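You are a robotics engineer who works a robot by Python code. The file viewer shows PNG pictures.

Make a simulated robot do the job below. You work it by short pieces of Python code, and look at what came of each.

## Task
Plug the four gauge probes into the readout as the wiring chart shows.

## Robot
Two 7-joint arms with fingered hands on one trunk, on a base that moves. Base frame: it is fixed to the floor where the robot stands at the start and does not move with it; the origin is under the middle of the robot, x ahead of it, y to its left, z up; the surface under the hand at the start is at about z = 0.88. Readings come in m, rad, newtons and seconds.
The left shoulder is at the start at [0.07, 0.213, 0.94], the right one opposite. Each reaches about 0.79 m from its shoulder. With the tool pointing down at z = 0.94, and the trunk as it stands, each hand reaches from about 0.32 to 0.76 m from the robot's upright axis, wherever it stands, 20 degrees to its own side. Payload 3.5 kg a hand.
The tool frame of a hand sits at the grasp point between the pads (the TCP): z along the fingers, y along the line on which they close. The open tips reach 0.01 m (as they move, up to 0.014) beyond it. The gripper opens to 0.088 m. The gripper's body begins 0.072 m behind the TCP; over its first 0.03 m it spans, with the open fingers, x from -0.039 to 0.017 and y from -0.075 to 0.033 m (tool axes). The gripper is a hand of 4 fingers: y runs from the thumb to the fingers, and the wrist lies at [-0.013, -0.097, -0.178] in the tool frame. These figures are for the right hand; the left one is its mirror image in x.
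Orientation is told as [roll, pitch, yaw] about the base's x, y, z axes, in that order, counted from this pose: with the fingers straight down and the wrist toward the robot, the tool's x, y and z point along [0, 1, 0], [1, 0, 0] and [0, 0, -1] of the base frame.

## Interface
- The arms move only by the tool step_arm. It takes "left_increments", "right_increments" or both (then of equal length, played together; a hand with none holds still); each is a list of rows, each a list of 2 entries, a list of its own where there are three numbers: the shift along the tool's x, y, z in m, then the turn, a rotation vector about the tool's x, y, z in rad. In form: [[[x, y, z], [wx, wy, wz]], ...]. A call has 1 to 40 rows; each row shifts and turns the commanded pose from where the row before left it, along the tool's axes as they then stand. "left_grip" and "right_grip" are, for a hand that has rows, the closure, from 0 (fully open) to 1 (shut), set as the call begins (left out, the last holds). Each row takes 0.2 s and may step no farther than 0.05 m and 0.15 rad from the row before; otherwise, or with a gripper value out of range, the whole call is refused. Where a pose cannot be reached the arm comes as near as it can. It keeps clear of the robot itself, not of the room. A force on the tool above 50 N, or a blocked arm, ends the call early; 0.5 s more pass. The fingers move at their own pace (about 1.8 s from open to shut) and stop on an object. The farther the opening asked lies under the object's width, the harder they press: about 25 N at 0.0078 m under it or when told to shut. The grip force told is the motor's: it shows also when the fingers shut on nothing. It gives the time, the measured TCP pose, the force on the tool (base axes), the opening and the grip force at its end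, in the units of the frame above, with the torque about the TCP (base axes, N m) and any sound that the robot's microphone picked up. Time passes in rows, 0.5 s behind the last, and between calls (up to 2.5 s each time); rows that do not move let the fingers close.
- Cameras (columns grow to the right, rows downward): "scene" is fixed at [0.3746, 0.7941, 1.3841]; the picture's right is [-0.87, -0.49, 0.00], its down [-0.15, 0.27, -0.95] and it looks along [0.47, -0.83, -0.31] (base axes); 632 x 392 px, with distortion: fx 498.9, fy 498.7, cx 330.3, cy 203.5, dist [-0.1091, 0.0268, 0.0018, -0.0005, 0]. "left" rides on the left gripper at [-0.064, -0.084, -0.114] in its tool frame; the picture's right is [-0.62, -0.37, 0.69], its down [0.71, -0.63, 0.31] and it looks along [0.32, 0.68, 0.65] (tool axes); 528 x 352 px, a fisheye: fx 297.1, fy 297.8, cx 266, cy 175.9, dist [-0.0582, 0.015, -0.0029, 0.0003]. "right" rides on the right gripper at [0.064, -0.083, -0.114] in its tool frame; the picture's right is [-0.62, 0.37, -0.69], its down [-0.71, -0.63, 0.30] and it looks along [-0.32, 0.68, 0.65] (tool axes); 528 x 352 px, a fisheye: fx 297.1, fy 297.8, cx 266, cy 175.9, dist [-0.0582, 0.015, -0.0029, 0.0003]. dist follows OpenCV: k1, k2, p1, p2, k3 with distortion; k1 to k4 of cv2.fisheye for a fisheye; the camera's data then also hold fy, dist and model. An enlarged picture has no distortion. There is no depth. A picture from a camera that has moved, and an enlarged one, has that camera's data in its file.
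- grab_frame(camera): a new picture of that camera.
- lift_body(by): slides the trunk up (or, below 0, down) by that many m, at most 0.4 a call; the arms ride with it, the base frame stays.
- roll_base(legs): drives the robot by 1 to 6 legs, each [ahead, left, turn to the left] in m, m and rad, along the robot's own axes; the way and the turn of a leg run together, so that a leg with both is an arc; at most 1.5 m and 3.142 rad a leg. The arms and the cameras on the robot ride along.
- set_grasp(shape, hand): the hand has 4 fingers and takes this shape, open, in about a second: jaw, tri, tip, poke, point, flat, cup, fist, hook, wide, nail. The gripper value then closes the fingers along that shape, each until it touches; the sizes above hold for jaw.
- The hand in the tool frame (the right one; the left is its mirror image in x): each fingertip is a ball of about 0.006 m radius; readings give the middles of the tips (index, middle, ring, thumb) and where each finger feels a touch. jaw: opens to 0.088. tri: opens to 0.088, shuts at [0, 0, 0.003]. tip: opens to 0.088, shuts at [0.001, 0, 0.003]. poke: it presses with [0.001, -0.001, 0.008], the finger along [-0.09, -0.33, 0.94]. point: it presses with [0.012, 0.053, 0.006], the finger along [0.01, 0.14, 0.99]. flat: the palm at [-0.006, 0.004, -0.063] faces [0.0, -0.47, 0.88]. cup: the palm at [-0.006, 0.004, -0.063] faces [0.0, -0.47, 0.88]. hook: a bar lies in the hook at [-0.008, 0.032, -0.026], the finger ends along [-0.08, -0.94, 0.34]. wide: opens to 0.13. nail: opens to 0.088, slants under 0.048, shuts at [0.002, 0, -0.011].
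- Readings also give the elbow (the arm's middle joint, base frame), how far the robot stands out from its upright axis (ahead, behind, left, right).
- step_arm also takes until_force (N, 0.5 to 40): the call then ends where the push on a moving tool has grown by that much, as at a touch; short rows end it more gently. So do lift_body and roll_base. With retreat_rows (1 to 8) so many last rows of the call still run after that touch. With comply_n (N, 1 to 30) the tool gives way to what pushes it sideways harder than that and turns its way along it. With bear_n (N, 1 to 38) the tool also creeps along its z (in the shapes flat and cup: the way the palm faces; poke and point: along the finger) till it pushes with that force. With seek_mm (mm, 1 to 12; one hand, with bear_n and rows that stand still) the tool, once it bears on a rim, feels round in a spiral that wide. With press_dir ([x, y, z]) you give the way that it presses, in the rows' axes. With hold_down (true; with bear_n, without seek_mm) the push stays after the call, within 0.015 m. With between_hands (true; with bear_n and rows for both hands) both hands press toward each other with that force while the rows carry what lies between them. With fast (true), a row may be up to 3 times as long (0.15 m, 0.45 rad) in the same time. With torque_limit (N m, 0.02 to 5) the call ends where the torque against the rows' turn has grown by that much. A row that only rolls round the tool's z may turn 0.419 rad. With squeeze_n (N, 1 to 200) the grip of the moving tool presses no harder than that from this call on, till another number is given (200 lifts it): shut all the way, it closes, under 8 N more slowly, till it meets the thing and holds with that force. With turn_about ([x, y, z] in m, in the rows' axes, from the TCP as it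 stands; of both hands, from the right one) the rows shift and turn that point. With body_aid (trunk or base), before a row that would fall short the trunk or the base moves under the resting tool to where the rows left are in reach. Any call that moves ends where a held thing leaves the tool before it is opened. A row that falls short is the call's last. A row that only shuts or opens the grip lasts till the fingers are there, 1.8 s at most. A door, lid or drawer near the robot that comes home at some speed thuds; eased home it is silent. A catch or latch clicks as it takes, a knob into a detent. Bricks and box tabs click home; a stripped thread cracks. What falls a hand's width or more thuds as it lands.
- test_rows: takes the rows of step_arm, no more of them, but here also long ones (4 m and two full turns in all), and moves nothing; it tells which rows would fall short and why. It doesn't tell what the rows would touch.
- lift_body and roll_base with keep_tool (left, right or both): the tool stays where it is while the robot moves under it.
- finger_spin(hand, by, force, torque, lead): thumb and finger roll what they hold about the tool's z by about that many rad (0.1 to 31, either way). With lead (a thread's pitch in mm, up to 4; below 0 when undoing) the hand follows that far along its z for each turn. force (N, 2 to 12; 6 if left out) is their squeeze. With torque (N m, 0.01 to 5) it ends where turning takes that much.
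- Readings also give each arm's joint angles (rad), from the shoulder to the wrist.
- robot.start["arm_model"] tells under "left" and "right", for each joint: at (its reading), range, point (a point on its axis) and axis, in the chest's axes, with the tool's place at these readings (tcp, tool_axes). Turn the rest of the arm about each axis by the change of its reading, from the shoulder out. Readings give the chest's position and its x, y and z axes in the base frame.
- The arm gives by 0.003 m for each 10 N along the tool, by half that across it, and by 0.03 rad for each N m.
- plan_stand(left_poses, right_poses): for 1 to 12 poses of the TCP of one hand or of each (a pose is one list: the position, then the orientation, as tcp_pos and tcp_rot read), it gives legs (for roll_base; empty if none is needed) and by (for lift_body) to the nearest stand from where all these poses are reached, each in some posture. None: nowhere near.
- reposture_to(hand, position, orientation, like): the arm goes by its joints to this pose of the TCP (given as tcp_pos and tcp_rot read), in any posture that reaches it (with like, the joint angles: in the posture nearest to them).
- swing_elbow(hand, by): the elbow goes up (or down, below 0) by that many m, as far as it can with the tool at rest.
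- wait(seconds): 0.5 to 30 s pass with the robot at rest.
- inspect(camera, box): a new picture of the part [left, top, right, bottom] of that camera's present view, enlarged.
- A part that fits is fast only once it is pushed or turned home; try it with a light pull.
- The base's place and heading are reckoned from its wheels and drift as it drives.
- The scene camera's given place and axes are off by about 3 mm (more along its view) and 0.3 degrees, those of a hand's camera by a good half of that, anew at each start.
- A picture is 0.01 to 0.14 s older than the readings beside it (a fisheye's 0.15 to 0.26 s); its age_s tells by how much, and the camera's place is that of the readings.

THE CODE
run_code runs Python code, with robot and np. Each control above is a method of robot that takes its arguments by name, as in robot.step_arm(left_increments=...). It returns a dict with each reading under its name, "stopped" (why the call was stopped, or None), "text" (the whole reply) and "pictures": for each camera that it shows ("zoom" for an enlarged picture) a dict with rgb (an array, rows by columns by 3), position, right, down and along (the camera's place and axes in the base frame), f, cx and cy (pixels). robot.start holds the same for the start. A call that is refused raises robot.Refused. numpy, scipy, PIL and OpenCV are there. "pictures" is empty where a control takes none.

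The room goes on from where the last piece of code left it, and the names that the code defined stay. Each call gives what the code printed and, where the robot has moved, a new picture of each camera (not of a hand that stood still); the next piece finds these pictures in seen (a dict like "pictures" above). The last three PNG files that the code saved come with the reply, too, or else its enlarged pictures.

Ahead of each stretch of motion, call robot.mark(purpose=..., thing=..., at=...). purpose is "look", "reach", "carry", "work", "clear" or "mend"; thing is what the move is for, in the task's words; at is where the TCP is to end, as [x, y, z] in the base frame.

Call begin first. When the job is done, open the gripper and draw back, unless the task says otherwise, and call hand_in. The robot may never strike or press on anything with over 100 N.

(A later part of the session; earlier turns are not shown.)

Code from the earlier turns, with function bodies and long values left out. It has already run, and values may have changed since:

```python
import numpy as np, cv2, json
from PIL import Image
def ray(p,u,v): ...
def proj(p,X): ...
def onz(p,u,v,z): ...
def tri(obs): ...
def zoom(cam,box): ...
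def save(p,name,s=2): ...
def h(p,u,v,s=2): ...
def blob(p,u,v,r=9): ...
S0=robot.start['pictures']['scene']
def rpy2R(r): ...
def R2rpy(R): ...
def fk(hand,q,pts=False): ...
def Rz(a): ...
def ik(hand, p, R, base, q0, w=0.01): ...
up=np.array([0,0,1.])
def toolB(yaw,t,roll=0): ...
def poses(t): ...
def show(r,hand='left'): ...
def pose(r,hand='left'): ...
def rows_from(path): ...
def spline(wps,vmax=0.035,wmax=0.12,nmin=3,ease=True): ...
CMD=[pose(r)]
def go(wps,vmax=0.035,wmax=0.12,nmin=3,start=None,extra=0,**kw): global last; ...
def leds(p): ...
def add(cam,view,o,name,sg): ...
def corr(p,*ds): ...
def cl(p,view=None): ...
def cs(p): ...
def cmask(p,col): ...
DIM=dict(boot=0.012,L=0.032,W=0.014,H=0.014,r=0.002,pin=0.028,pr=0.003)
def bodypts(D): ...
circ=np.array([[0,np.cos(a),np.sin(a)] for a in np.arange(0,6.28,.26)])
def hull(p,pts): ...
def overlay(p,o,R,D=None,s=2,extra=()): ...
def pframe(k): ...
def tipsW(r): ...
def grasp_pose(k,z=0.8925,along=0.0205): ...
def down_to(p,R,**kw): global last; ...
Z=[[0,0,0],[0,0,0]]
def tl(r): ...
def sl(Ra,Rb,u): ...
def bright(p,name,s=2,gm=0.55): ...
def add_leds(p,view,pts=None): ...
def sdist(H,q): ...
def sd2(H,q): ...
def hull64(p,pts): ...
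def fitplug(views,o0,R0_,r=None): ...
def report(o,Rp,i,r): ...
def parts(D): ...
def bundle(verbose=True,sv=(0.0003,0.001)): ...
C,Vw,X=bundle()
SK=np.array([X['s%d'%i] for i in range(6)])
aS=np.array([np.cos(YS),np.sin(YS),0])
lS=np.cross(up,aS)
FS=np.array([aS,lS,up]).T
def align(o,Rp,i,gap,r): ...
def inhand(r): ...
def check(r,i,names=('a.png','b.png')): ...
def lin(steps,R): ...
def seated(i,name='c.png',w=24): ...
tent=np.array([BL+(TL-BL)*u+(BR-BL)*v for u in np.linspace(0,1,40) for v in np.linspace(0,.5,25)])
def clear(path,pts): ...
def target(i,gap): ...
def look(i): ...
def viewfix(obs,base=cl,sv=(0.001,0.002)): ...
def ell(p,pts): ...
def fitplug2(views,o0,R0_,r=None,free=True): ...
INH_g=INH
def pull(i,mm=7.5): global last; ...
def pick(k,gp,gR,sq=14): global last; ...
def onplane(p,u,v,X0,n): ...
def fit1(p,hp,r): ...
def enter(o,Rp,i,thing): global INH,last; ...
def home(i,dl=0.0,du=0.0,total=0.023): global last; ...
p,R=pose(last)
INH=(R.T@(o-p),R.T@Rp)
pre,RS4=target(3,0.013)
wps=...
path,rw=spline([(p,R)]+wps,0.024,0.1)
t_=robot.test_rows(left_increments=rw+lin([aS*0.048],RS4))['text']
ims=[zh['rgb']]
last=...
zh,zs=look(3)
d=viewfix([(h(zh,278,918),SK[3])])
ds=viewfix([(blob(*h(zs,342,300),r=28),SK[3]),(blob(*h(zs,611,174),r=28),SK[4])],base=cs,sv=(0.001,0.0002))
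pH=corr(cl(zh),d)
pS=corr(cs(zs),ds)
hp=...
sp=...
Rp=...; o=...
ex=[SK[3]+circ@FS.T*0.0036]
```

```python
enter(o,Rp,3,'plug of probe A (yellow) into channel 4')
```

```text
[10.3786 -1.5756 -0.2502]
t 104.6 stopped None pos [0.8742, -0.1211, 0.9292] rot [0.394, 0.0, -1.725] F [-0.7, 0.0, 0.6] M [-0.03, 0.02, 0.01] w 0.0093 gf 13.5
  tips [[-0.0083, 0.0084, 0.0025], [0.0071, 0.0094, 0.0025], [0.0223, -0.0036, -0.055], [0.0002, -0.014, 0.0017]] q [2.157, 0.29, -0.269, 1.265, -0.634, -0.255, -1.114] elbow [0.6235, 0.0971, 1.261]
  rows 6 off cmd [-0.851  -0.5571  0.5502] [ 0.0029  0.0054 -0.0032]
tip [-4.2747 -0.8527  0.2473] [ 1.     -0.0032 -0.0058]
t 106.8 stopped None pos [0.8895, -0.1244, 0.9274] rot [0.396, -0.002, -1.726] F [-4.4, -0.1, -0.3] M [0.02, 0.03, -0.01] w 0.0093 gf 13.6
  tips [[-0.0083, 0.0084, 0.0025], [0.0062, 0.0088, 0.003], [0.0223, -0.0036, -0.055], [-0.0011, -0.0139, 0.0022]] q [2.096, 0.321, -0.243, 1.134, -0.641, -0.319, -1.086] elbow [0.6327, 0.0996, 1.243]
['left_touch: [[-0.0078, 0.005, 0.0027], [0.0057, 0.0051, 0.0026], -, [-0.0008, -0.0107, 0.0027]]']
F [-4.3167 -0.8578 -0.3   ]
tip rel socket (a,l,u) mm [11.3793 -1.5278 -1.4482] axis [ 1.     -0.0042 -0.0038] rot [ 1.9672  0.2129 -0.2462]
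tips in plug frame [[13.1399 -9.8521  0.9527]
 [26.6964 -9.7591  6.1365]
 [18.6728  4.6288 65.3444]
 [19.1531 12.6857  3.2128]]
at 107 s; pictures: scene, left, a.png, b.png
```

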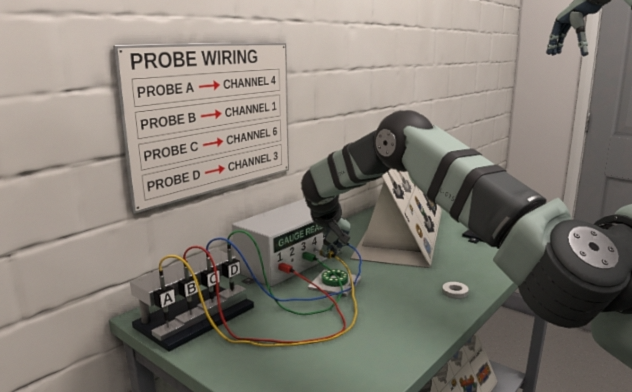

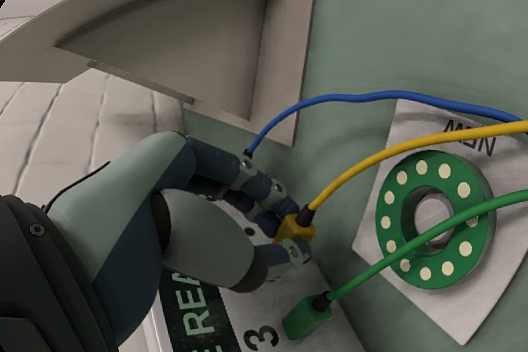

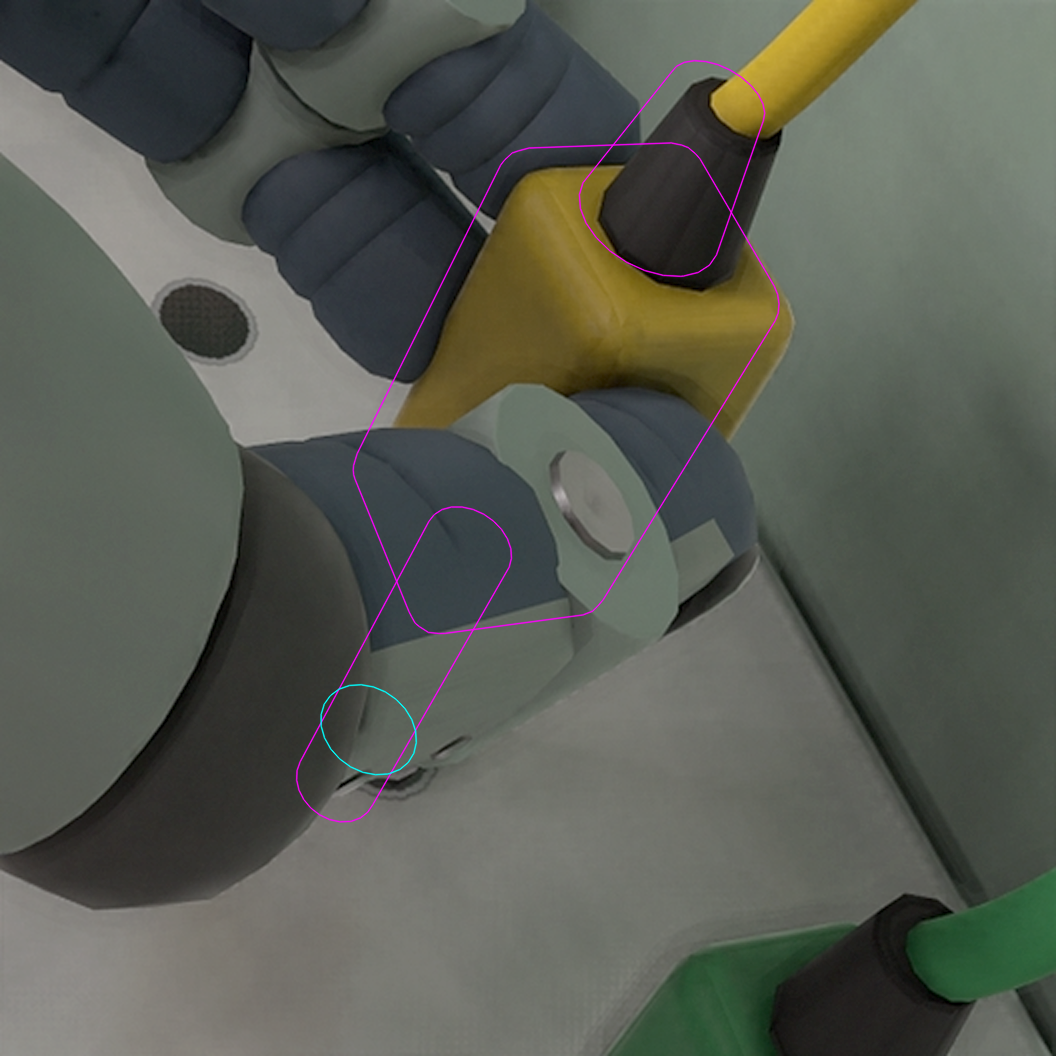

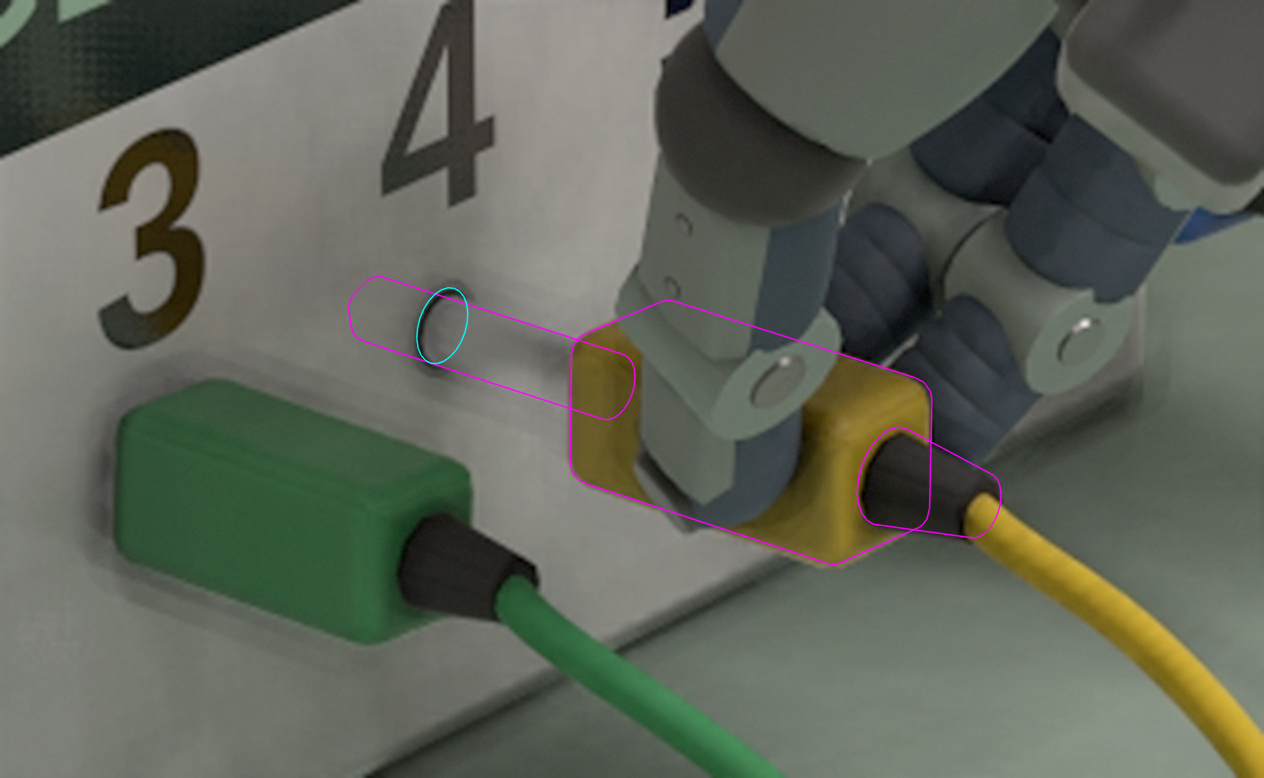

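```python
def home(i,dl=0.0,du=0.0,total=0.023):
    global last
    p,R=pose(last);n=(total-0.007)/7
    st=[aS*n+lS*dl/3+up*du/3]*3+[aS*n]*4+[aS*0.0014]*5
    r=robot.step_arm(left_increments=lin(st,R)+[Z]*2,until_force=14,left_grip=1.0,squeeze_n=20);last=r;show(r);tl(r)
    F=np.array(r['left_force'])@FS;print('F',F,(pose(r)[0]-p)@FS)
    seated(i,'b.png')
    if 'snap' in r['text'] and not r['stopped'] and F[0]<-5: pull(i,float(np.clip((-np.array(r['left_mean force'])@aS+4)/1.65,4,10)))
home(3,dl=0.0003,du=0.0006,total=0.025)
```

```text
t 109.9 stopped None pos [0.914, -0.1285, 0.9295] rot [0.392, 0.001, -1.727] F [-12.0, 2.8, 2.0] M [0.04, 0.02, 0.01] w 0.0086 gf 20.8
  tips [[-0.0084, 0.008, 0.0019], [0.0053, 0.0083, 0.0032], [0.0223, -0.0036, -0.055], [-0.0034, -0.0139, 0.002]] q [1.99, 0.37, -0.178, 0.911, -0.649, -0.44, -1.042] elbow [0.6448, 0.1028, 1.2135]
['left_mean force: [-11.37, 3.61, 1.8]', 'left_touch: [[-0.0077, 0.005, 0.0034], [0.0058, 0.0049, 0.0026], -, [-0.0046, -0.0101, 0.0025]]', 'right_mean force: [0.18, -0.23, 0.19]', 'heard: snap']
F [-12.3032   0.6873   2.    ] [0.0248 0.0002 0.0021]
t 111.2 stopped None pos [0.9101, -0.1267, 0.9286] rot [0.397, -0.003, -1.722] F [-1.0, 0.7, 0.4] M [-0.04, 0.0, -0.03] w 0.0095 gf 19.8
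  tips [[-0.0078, 0.009, 0.0035], [0.0131, 0.0091, 0.0028], [0.0223, -0.0036, -0.055], [0.0019, -0.0128, 0.0024]] q [2.035, 0.351, -0.209, 1.004, -0.646, -0.384, -1.059] elbow [0.6391, 0.1012, 1.2269]
['left_mean force: [-0.46, 0.94, 0.17]', 'left_touch: [[-0.0078, 0.0049, 0.0025], [0.0111, 0.0065, 0.0044], -, [0.0015, -0.0087, 0.0013]]', 'right_mean force: [-0.22, -0.26, 0.34]']
F [-0.6153  0.8465  0.17  ] [-0.0042  0.0011 -0.0009]
at 111 s; pictures: scene, left, b.png, a.png
```

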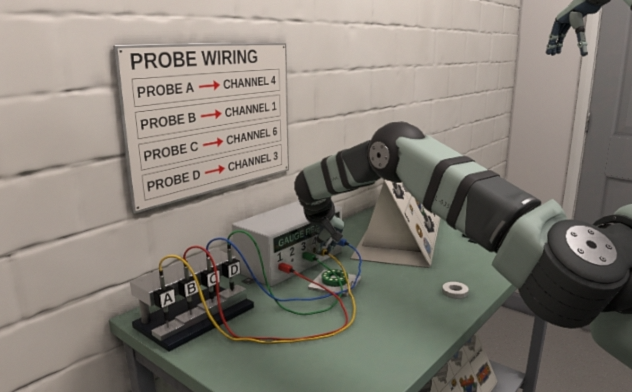

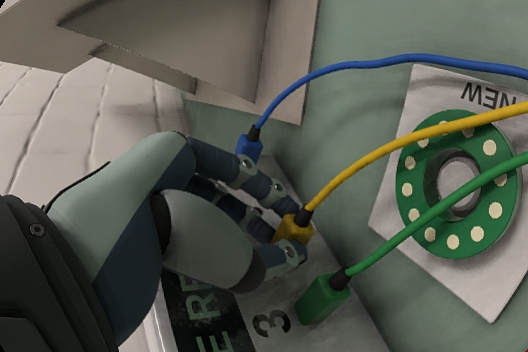

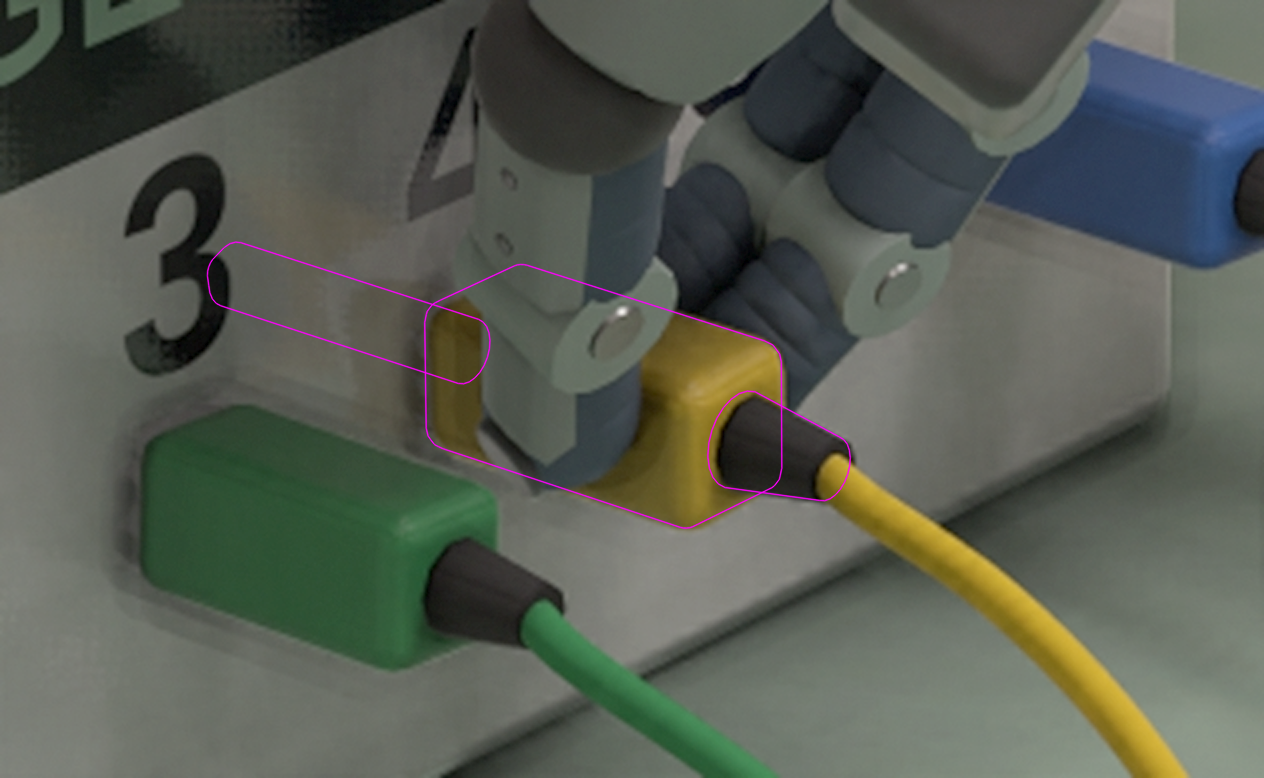

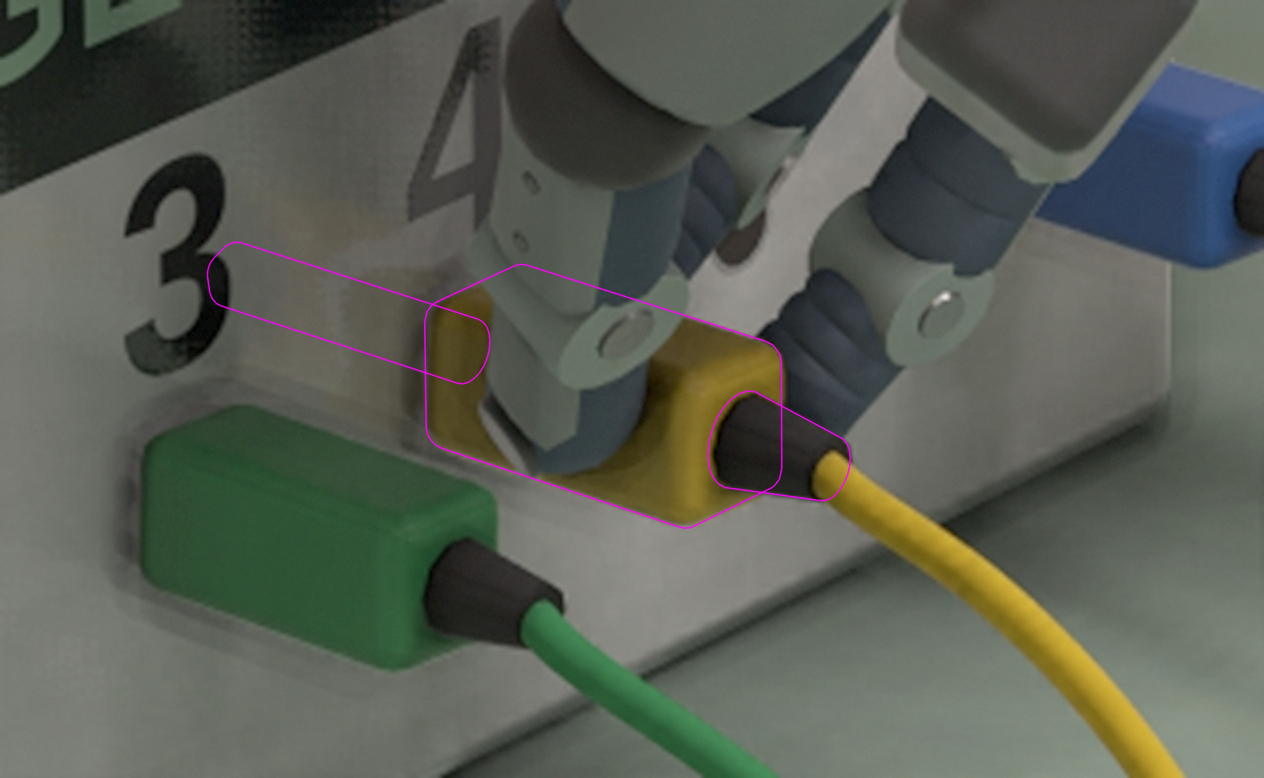

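```python
p,R=pose(last)
r=robot.step_arm(left_increments=lin([-aS*0.00125]*2,R)+[Z]*2);last=r;show(r);tl(r)
print('F',np.array(r['left_mean force'])@FS,(pose(r)[0]-p)@FS);seated(3,'a.png');
```

```text
t 112.3 stopped None pos [0.907, -0.1279, 0.9266] rot [0.395, -0.001, -1.722] F [-2.0, 2.1, -2.2] M [0.01, -0.03, 0.03] w 0.0099 gf 19.9
  tips [[-0.0063, 0.008, 0.0023], [0.0118, 0.0085, 0.0033], [0.0223, -0.0036, -0.055], [0.0038, -0.0128, 0.0021]] q [2.04, 0.346, -0.213, 1.016, -0.644, -0.379, -1.059] elbow [0.639, 0.0998, 1.2286]
['left_mean force: [-0.08, 1.72, -0.84]', 'left_touch: [[-0.0067, 0.0048, 0.0024], [0.0129, 0.0053, 0.0027], -, [0.0039, -0.0098, 0.0029]]', 'right_mean force: [0.49, -0.07, -0.37]']
F [-0.3756  1.6804 -0.84  ] [-0.0028 -0.0017 -0.002 ]
at 112 s; pictures: scene, a.png
```

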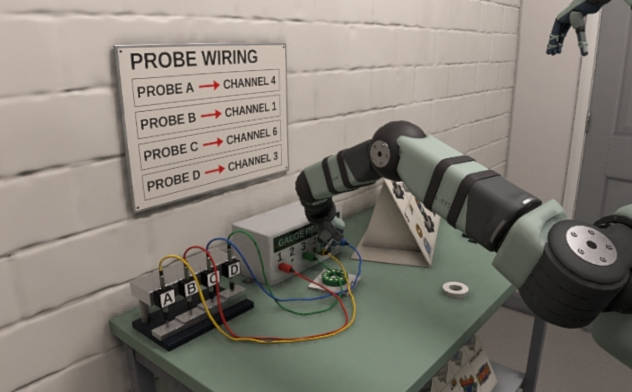

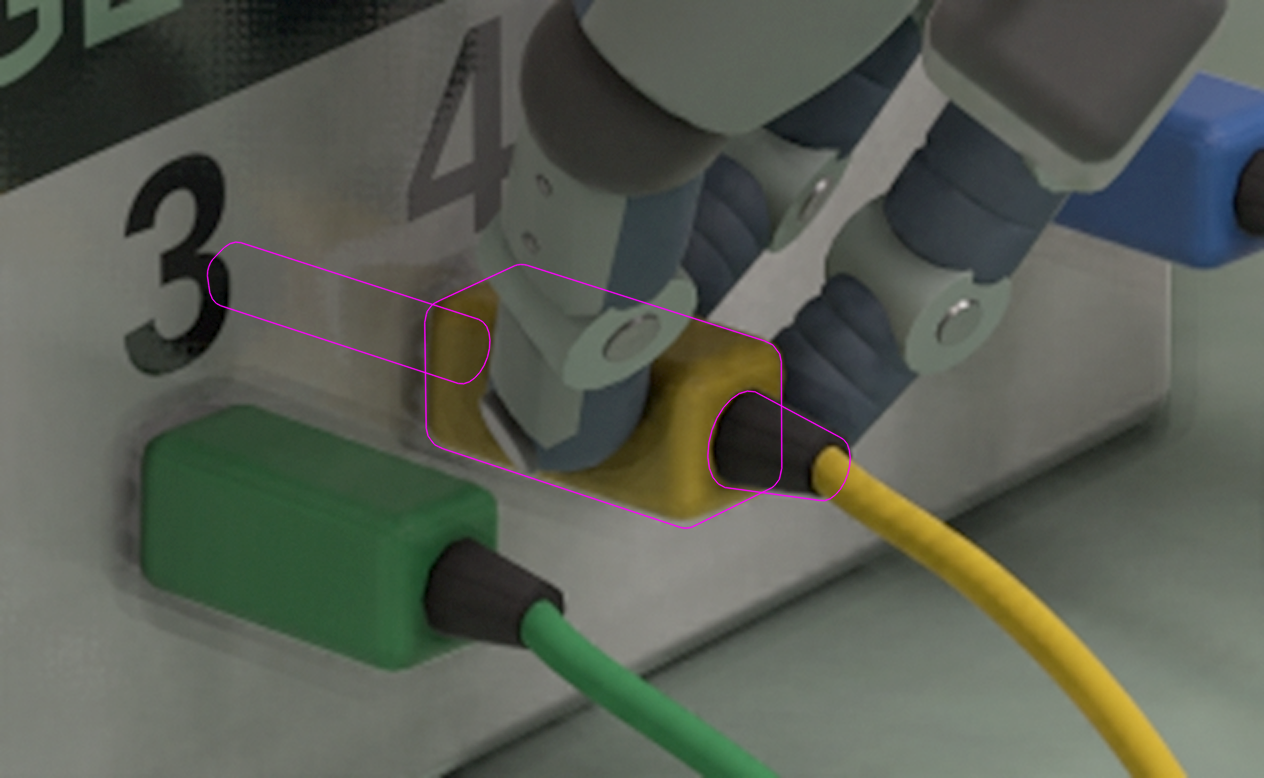

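```python
p,R=pose(last)
r=robot.step_arm(left_increments=lin([-aS*0.001+lS*0.0002]*5,R)+[Z]*2,until_force=3.5);last=r;show(r);tl(r)
print('F',np.array(r.get('left_mean force',r['left_force']))@FS,(pose(r)[0]-p)@FS);seated(3,'a.png');
```

```text
t 113.6 stopped stopped in row 4 (left hand): the force on the tool changed by as much as was asked; the commanded pose now lies on the row's line, as far along as the tool got pos [0.9073, -0.1254, 0.9286] rot [0.397, -0.005, -1.722] F [3.0, 0.2, -1.5] M [-0.03, -0.03, 0.07] w 0.0072 gf 20.1
  tips [[-0.0079, 0.0085, 0.0032], [0.0084, 0.0087, 0.0038], [0.0223, -0.0036, -0.055], [0.0029, -0.0133, 0.0024]] q [2.051, 0.346, -0.22, 1.033, -0.646, -0.368, -1.065] elbow [0.6392, 0.1031, 1.2295]
['left_touch: [[-0.0083, 0.0054, 0.0032], [0.0079, 0.0065, 0.0029], -, [0.0034, -0.01, 0.0019]]', "stopped in row 4 (left hand): the force on the tool changed by as much as was asked; the commanded pose now lies on the row's line, as far along as the tool got"]
F [ 2.9205  0.7147 -1.5   ] [-0.0001  0.0025  0.002 ]
at 114 s; pictures: scene, a.png
```

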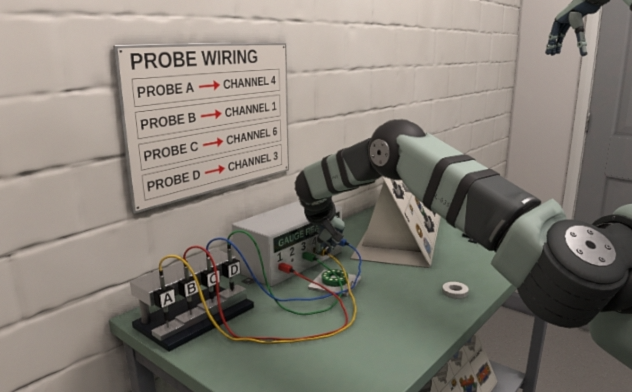

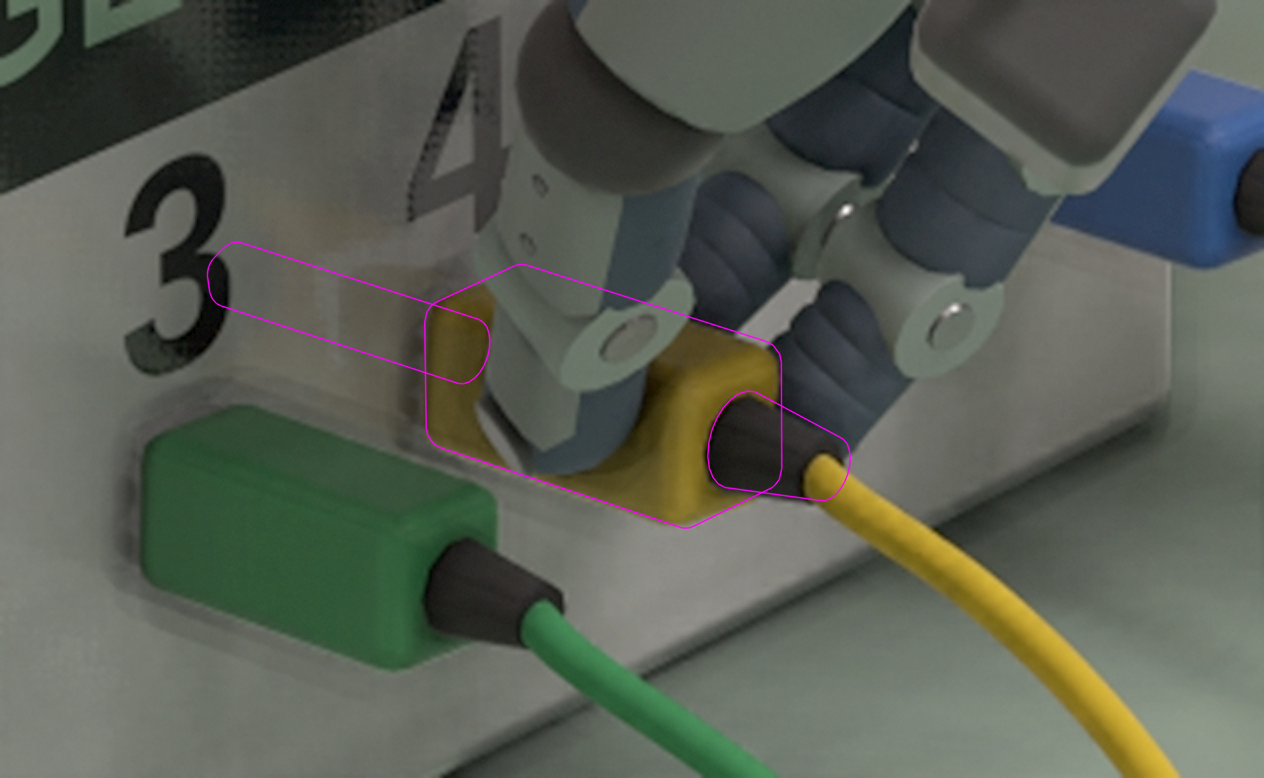

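```python
p,R=pose(last);end=np.array([0.70,-0.06,1.10])
robot.mark(purpose='clear',thing='plug of probe A (yellow)',at=[float(x) for x in end])
r=robot.step_arm(left_increments=lin([aS*0.001-lS*0.0007],R)+[Z]*2,left_grip=0.71);last=r;show(r);tl(r)
if 'left_touch' not in r['text']:
    p,R=pose(r);CMD[0]=(p,R)
    path,rw=spline([(p,R),(p-aS*0.012+up*0.03,R),(p-aS*0.07+up*0.10,R),(end,R)],0.03,0.1)
    print(robot.test_rows(left_increments=rw)['text'],clear(path,tent))
    n=next(k for k,(q,_) in enumerate(path) if q[2]>p[2]+0.035)
    r=robot.step_arm(left_increments=rw[:n]);show(r);tl(r)
    if not r['stopped']:
        r=robot.step_arm(left_increments=rw[n:]+[Z]*2,left_grip=0.0);last=r;show(r);tl(r)
    zs=zoom('scene',[268,222,362,290]);im=None
    pS=cs(zs);q=dict(pS);q['rgb']=cv2.resize(np.ascontiguousarray(zs['rgb']),None,fx=2,fy=2,interpolation=cv2.INTER_CUBIC)
    im=q['rgb'].copy()
    for i in (0,2,3,5):
        hh=(hull(pS,parts(DIM)[0]@FS.T+SK[i]-aS*(DIM['boot']+DIM['L']))+.5)*2-.5;cv2.polylines(im,[np.round(hh*16).astype(np.int32)],True,(255,0,255),1,cv2.LINE_AA,4)
    Image.fromarray(im).save('a.png')
    save(zoom('scene',[115,195,385,365]),'b.png')
```

```text
t 114.7 stopped None pos [0.907, -0.1272, 0.9294] rot [0.397, -0.003, -1.724] F [0.5, 0.6, 0.6] M [-0.01, -0.02, 0.01] w 0.0245 gf 0.0
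  tips [[-0.0083, 0.0164, 0.0024], [0.0081, 0.0177, 0.003], [0.0225, -0.0056, -0.0519], [0.0022, -0.0213, 0.0026]] q [2.046, 0.346, -0.215, 1.019, -0.646, -0.377, -1.061] elbow [0.6409, 0.1024, 1.231]
['left_mean force: [0.51, 0.17, -0.44]', 'right_mean force: [-0.2, 0.21, -0.17]']
every row is in reach
left fingertips at the last pose, as now bent (base frame): [[0.69, -0.077, 1.094], [0.705, -0.08, 1.1], [0.7, -0.056, 1.156], [0.704, -0.041, 1.098]] (np.float64(0.0624), 6, 4)
t 116.5 stopped None pos [0.8787, -0.1228, 0.9819] rot [0.397, -0.003, -1.724] F [-0.4, -0.3, 0.4] M [0.0, 0.02, 0.07] w 0.0265 gf 0.1
  tips [[-0.0089, 0.0194, 0.0034], [0.0067, 0.0189, 0.0045], [0.0207, -0.007, -0.0463], [-0.0003, -0.0187, 0.0026]] q [2.25, 0.288, -0.283, 1.223, -0.648, -0.372, -1.054] elbow [0.614, 0.1059, 1.2833]
[]
t 119.7 stopped None pos [0.6996, -0.0626, 1.1] rot [0.397, -0.003, -1.724] F [-0.4, 0.6, -1.2] M [0.0, 0.0, 0.04] w 0.0809 gf 0.1
  tips [[-0.0085, 0.0492, 0.0018], [0.0067, 0.0493, 0.0038], [0.0207, -0.007, -0.0463], [-0.0001, -0.0506, 0.0012]] q [2.964, -0.035, -0.445, 2.061, -0.707, -0.304, -1.07] elbow [0.44, 0.1475, 1.4137]
['left_mean force: [-0.12, 0.39, 0.04]', 'right_mean force: [-0.23, 0.0, 0.01]']
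at 121 s; pictures: scene, left, a.png, b.png
```

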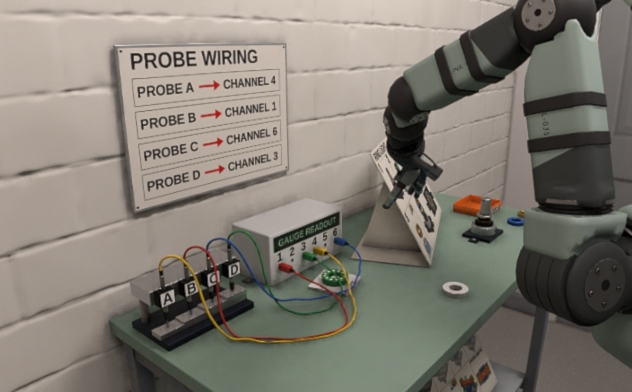

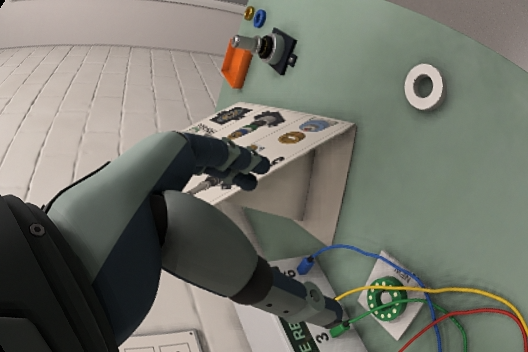

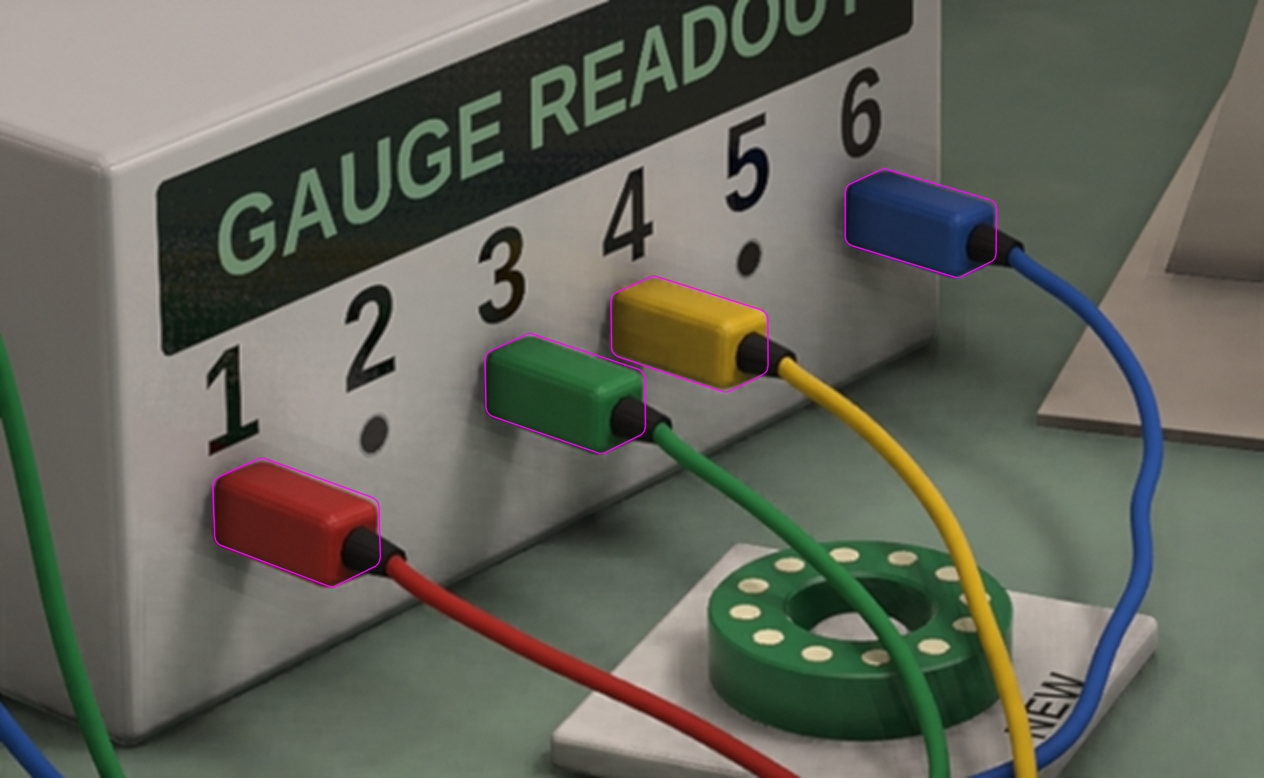

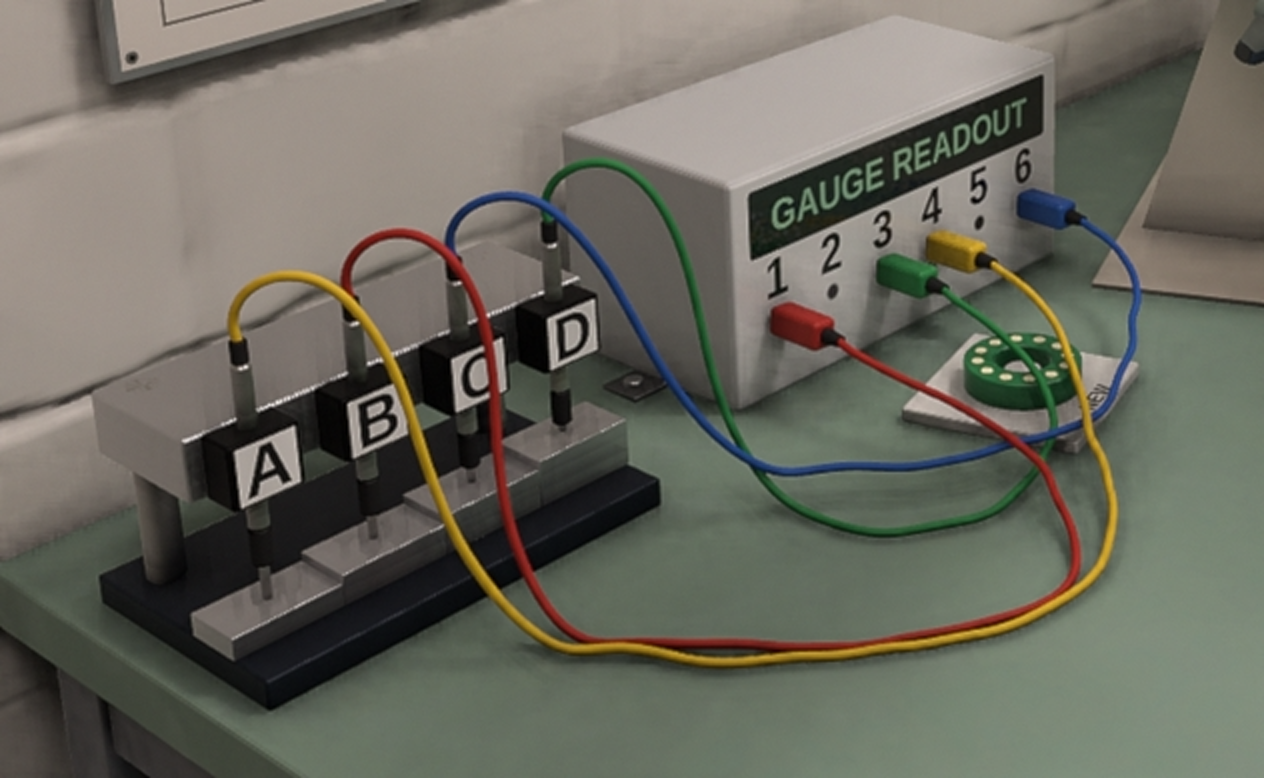

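```python
Sn=robot.grab_frame(camera='scene')['pictures']['scene']
a=S0['rgb'].astype(float);b=Sn['rgb'].astype(float);b*=a[:100,:100].mean((0,1))/b[:100,:100].mean((0,1))
df=np.clip(np.abs(a-b).max(2)*4,0,255).astype(np.uint8)
save(np.dstack([df]*3),'a.png')
zn=zoom('scene',[265,205,350,290]);print([np.round(np.linalg.norm(proj(cs(zn),[X['led%d'%i] for i in range(12)])-[u,v],axis=1).min(),1) for u,v,_ in leds(zn)])
```

```text
[np.float64(18.3), np.float64(0.2), np.float64(0.2), np.float64(0.2), np.float64(0.6), np.float64(0.2), np.float64(0.1), np.float64(0.8), np.float64(0.2), np.float64(0.1), np.float64(0.0), np.float64(0.8)]
at 124 s; pictures: a.png
```

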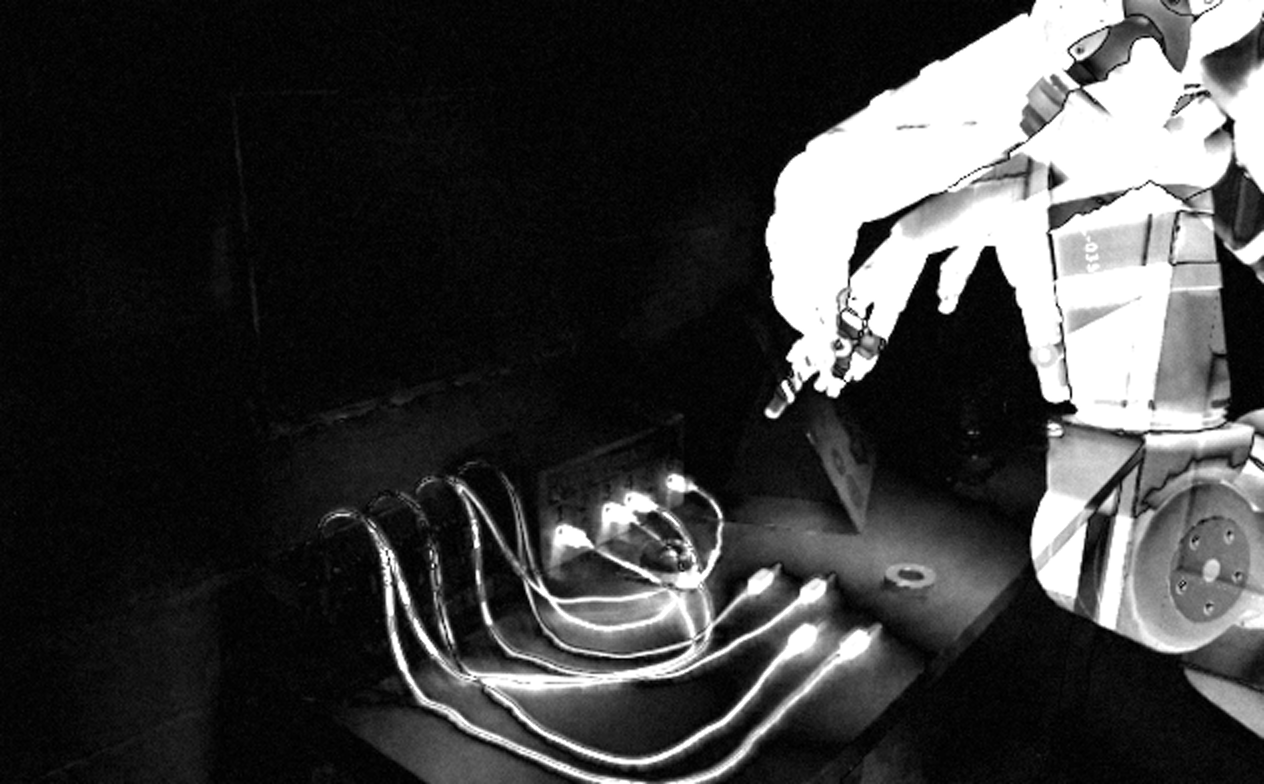

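Request:
hand_in()

```text
Handed in.
```

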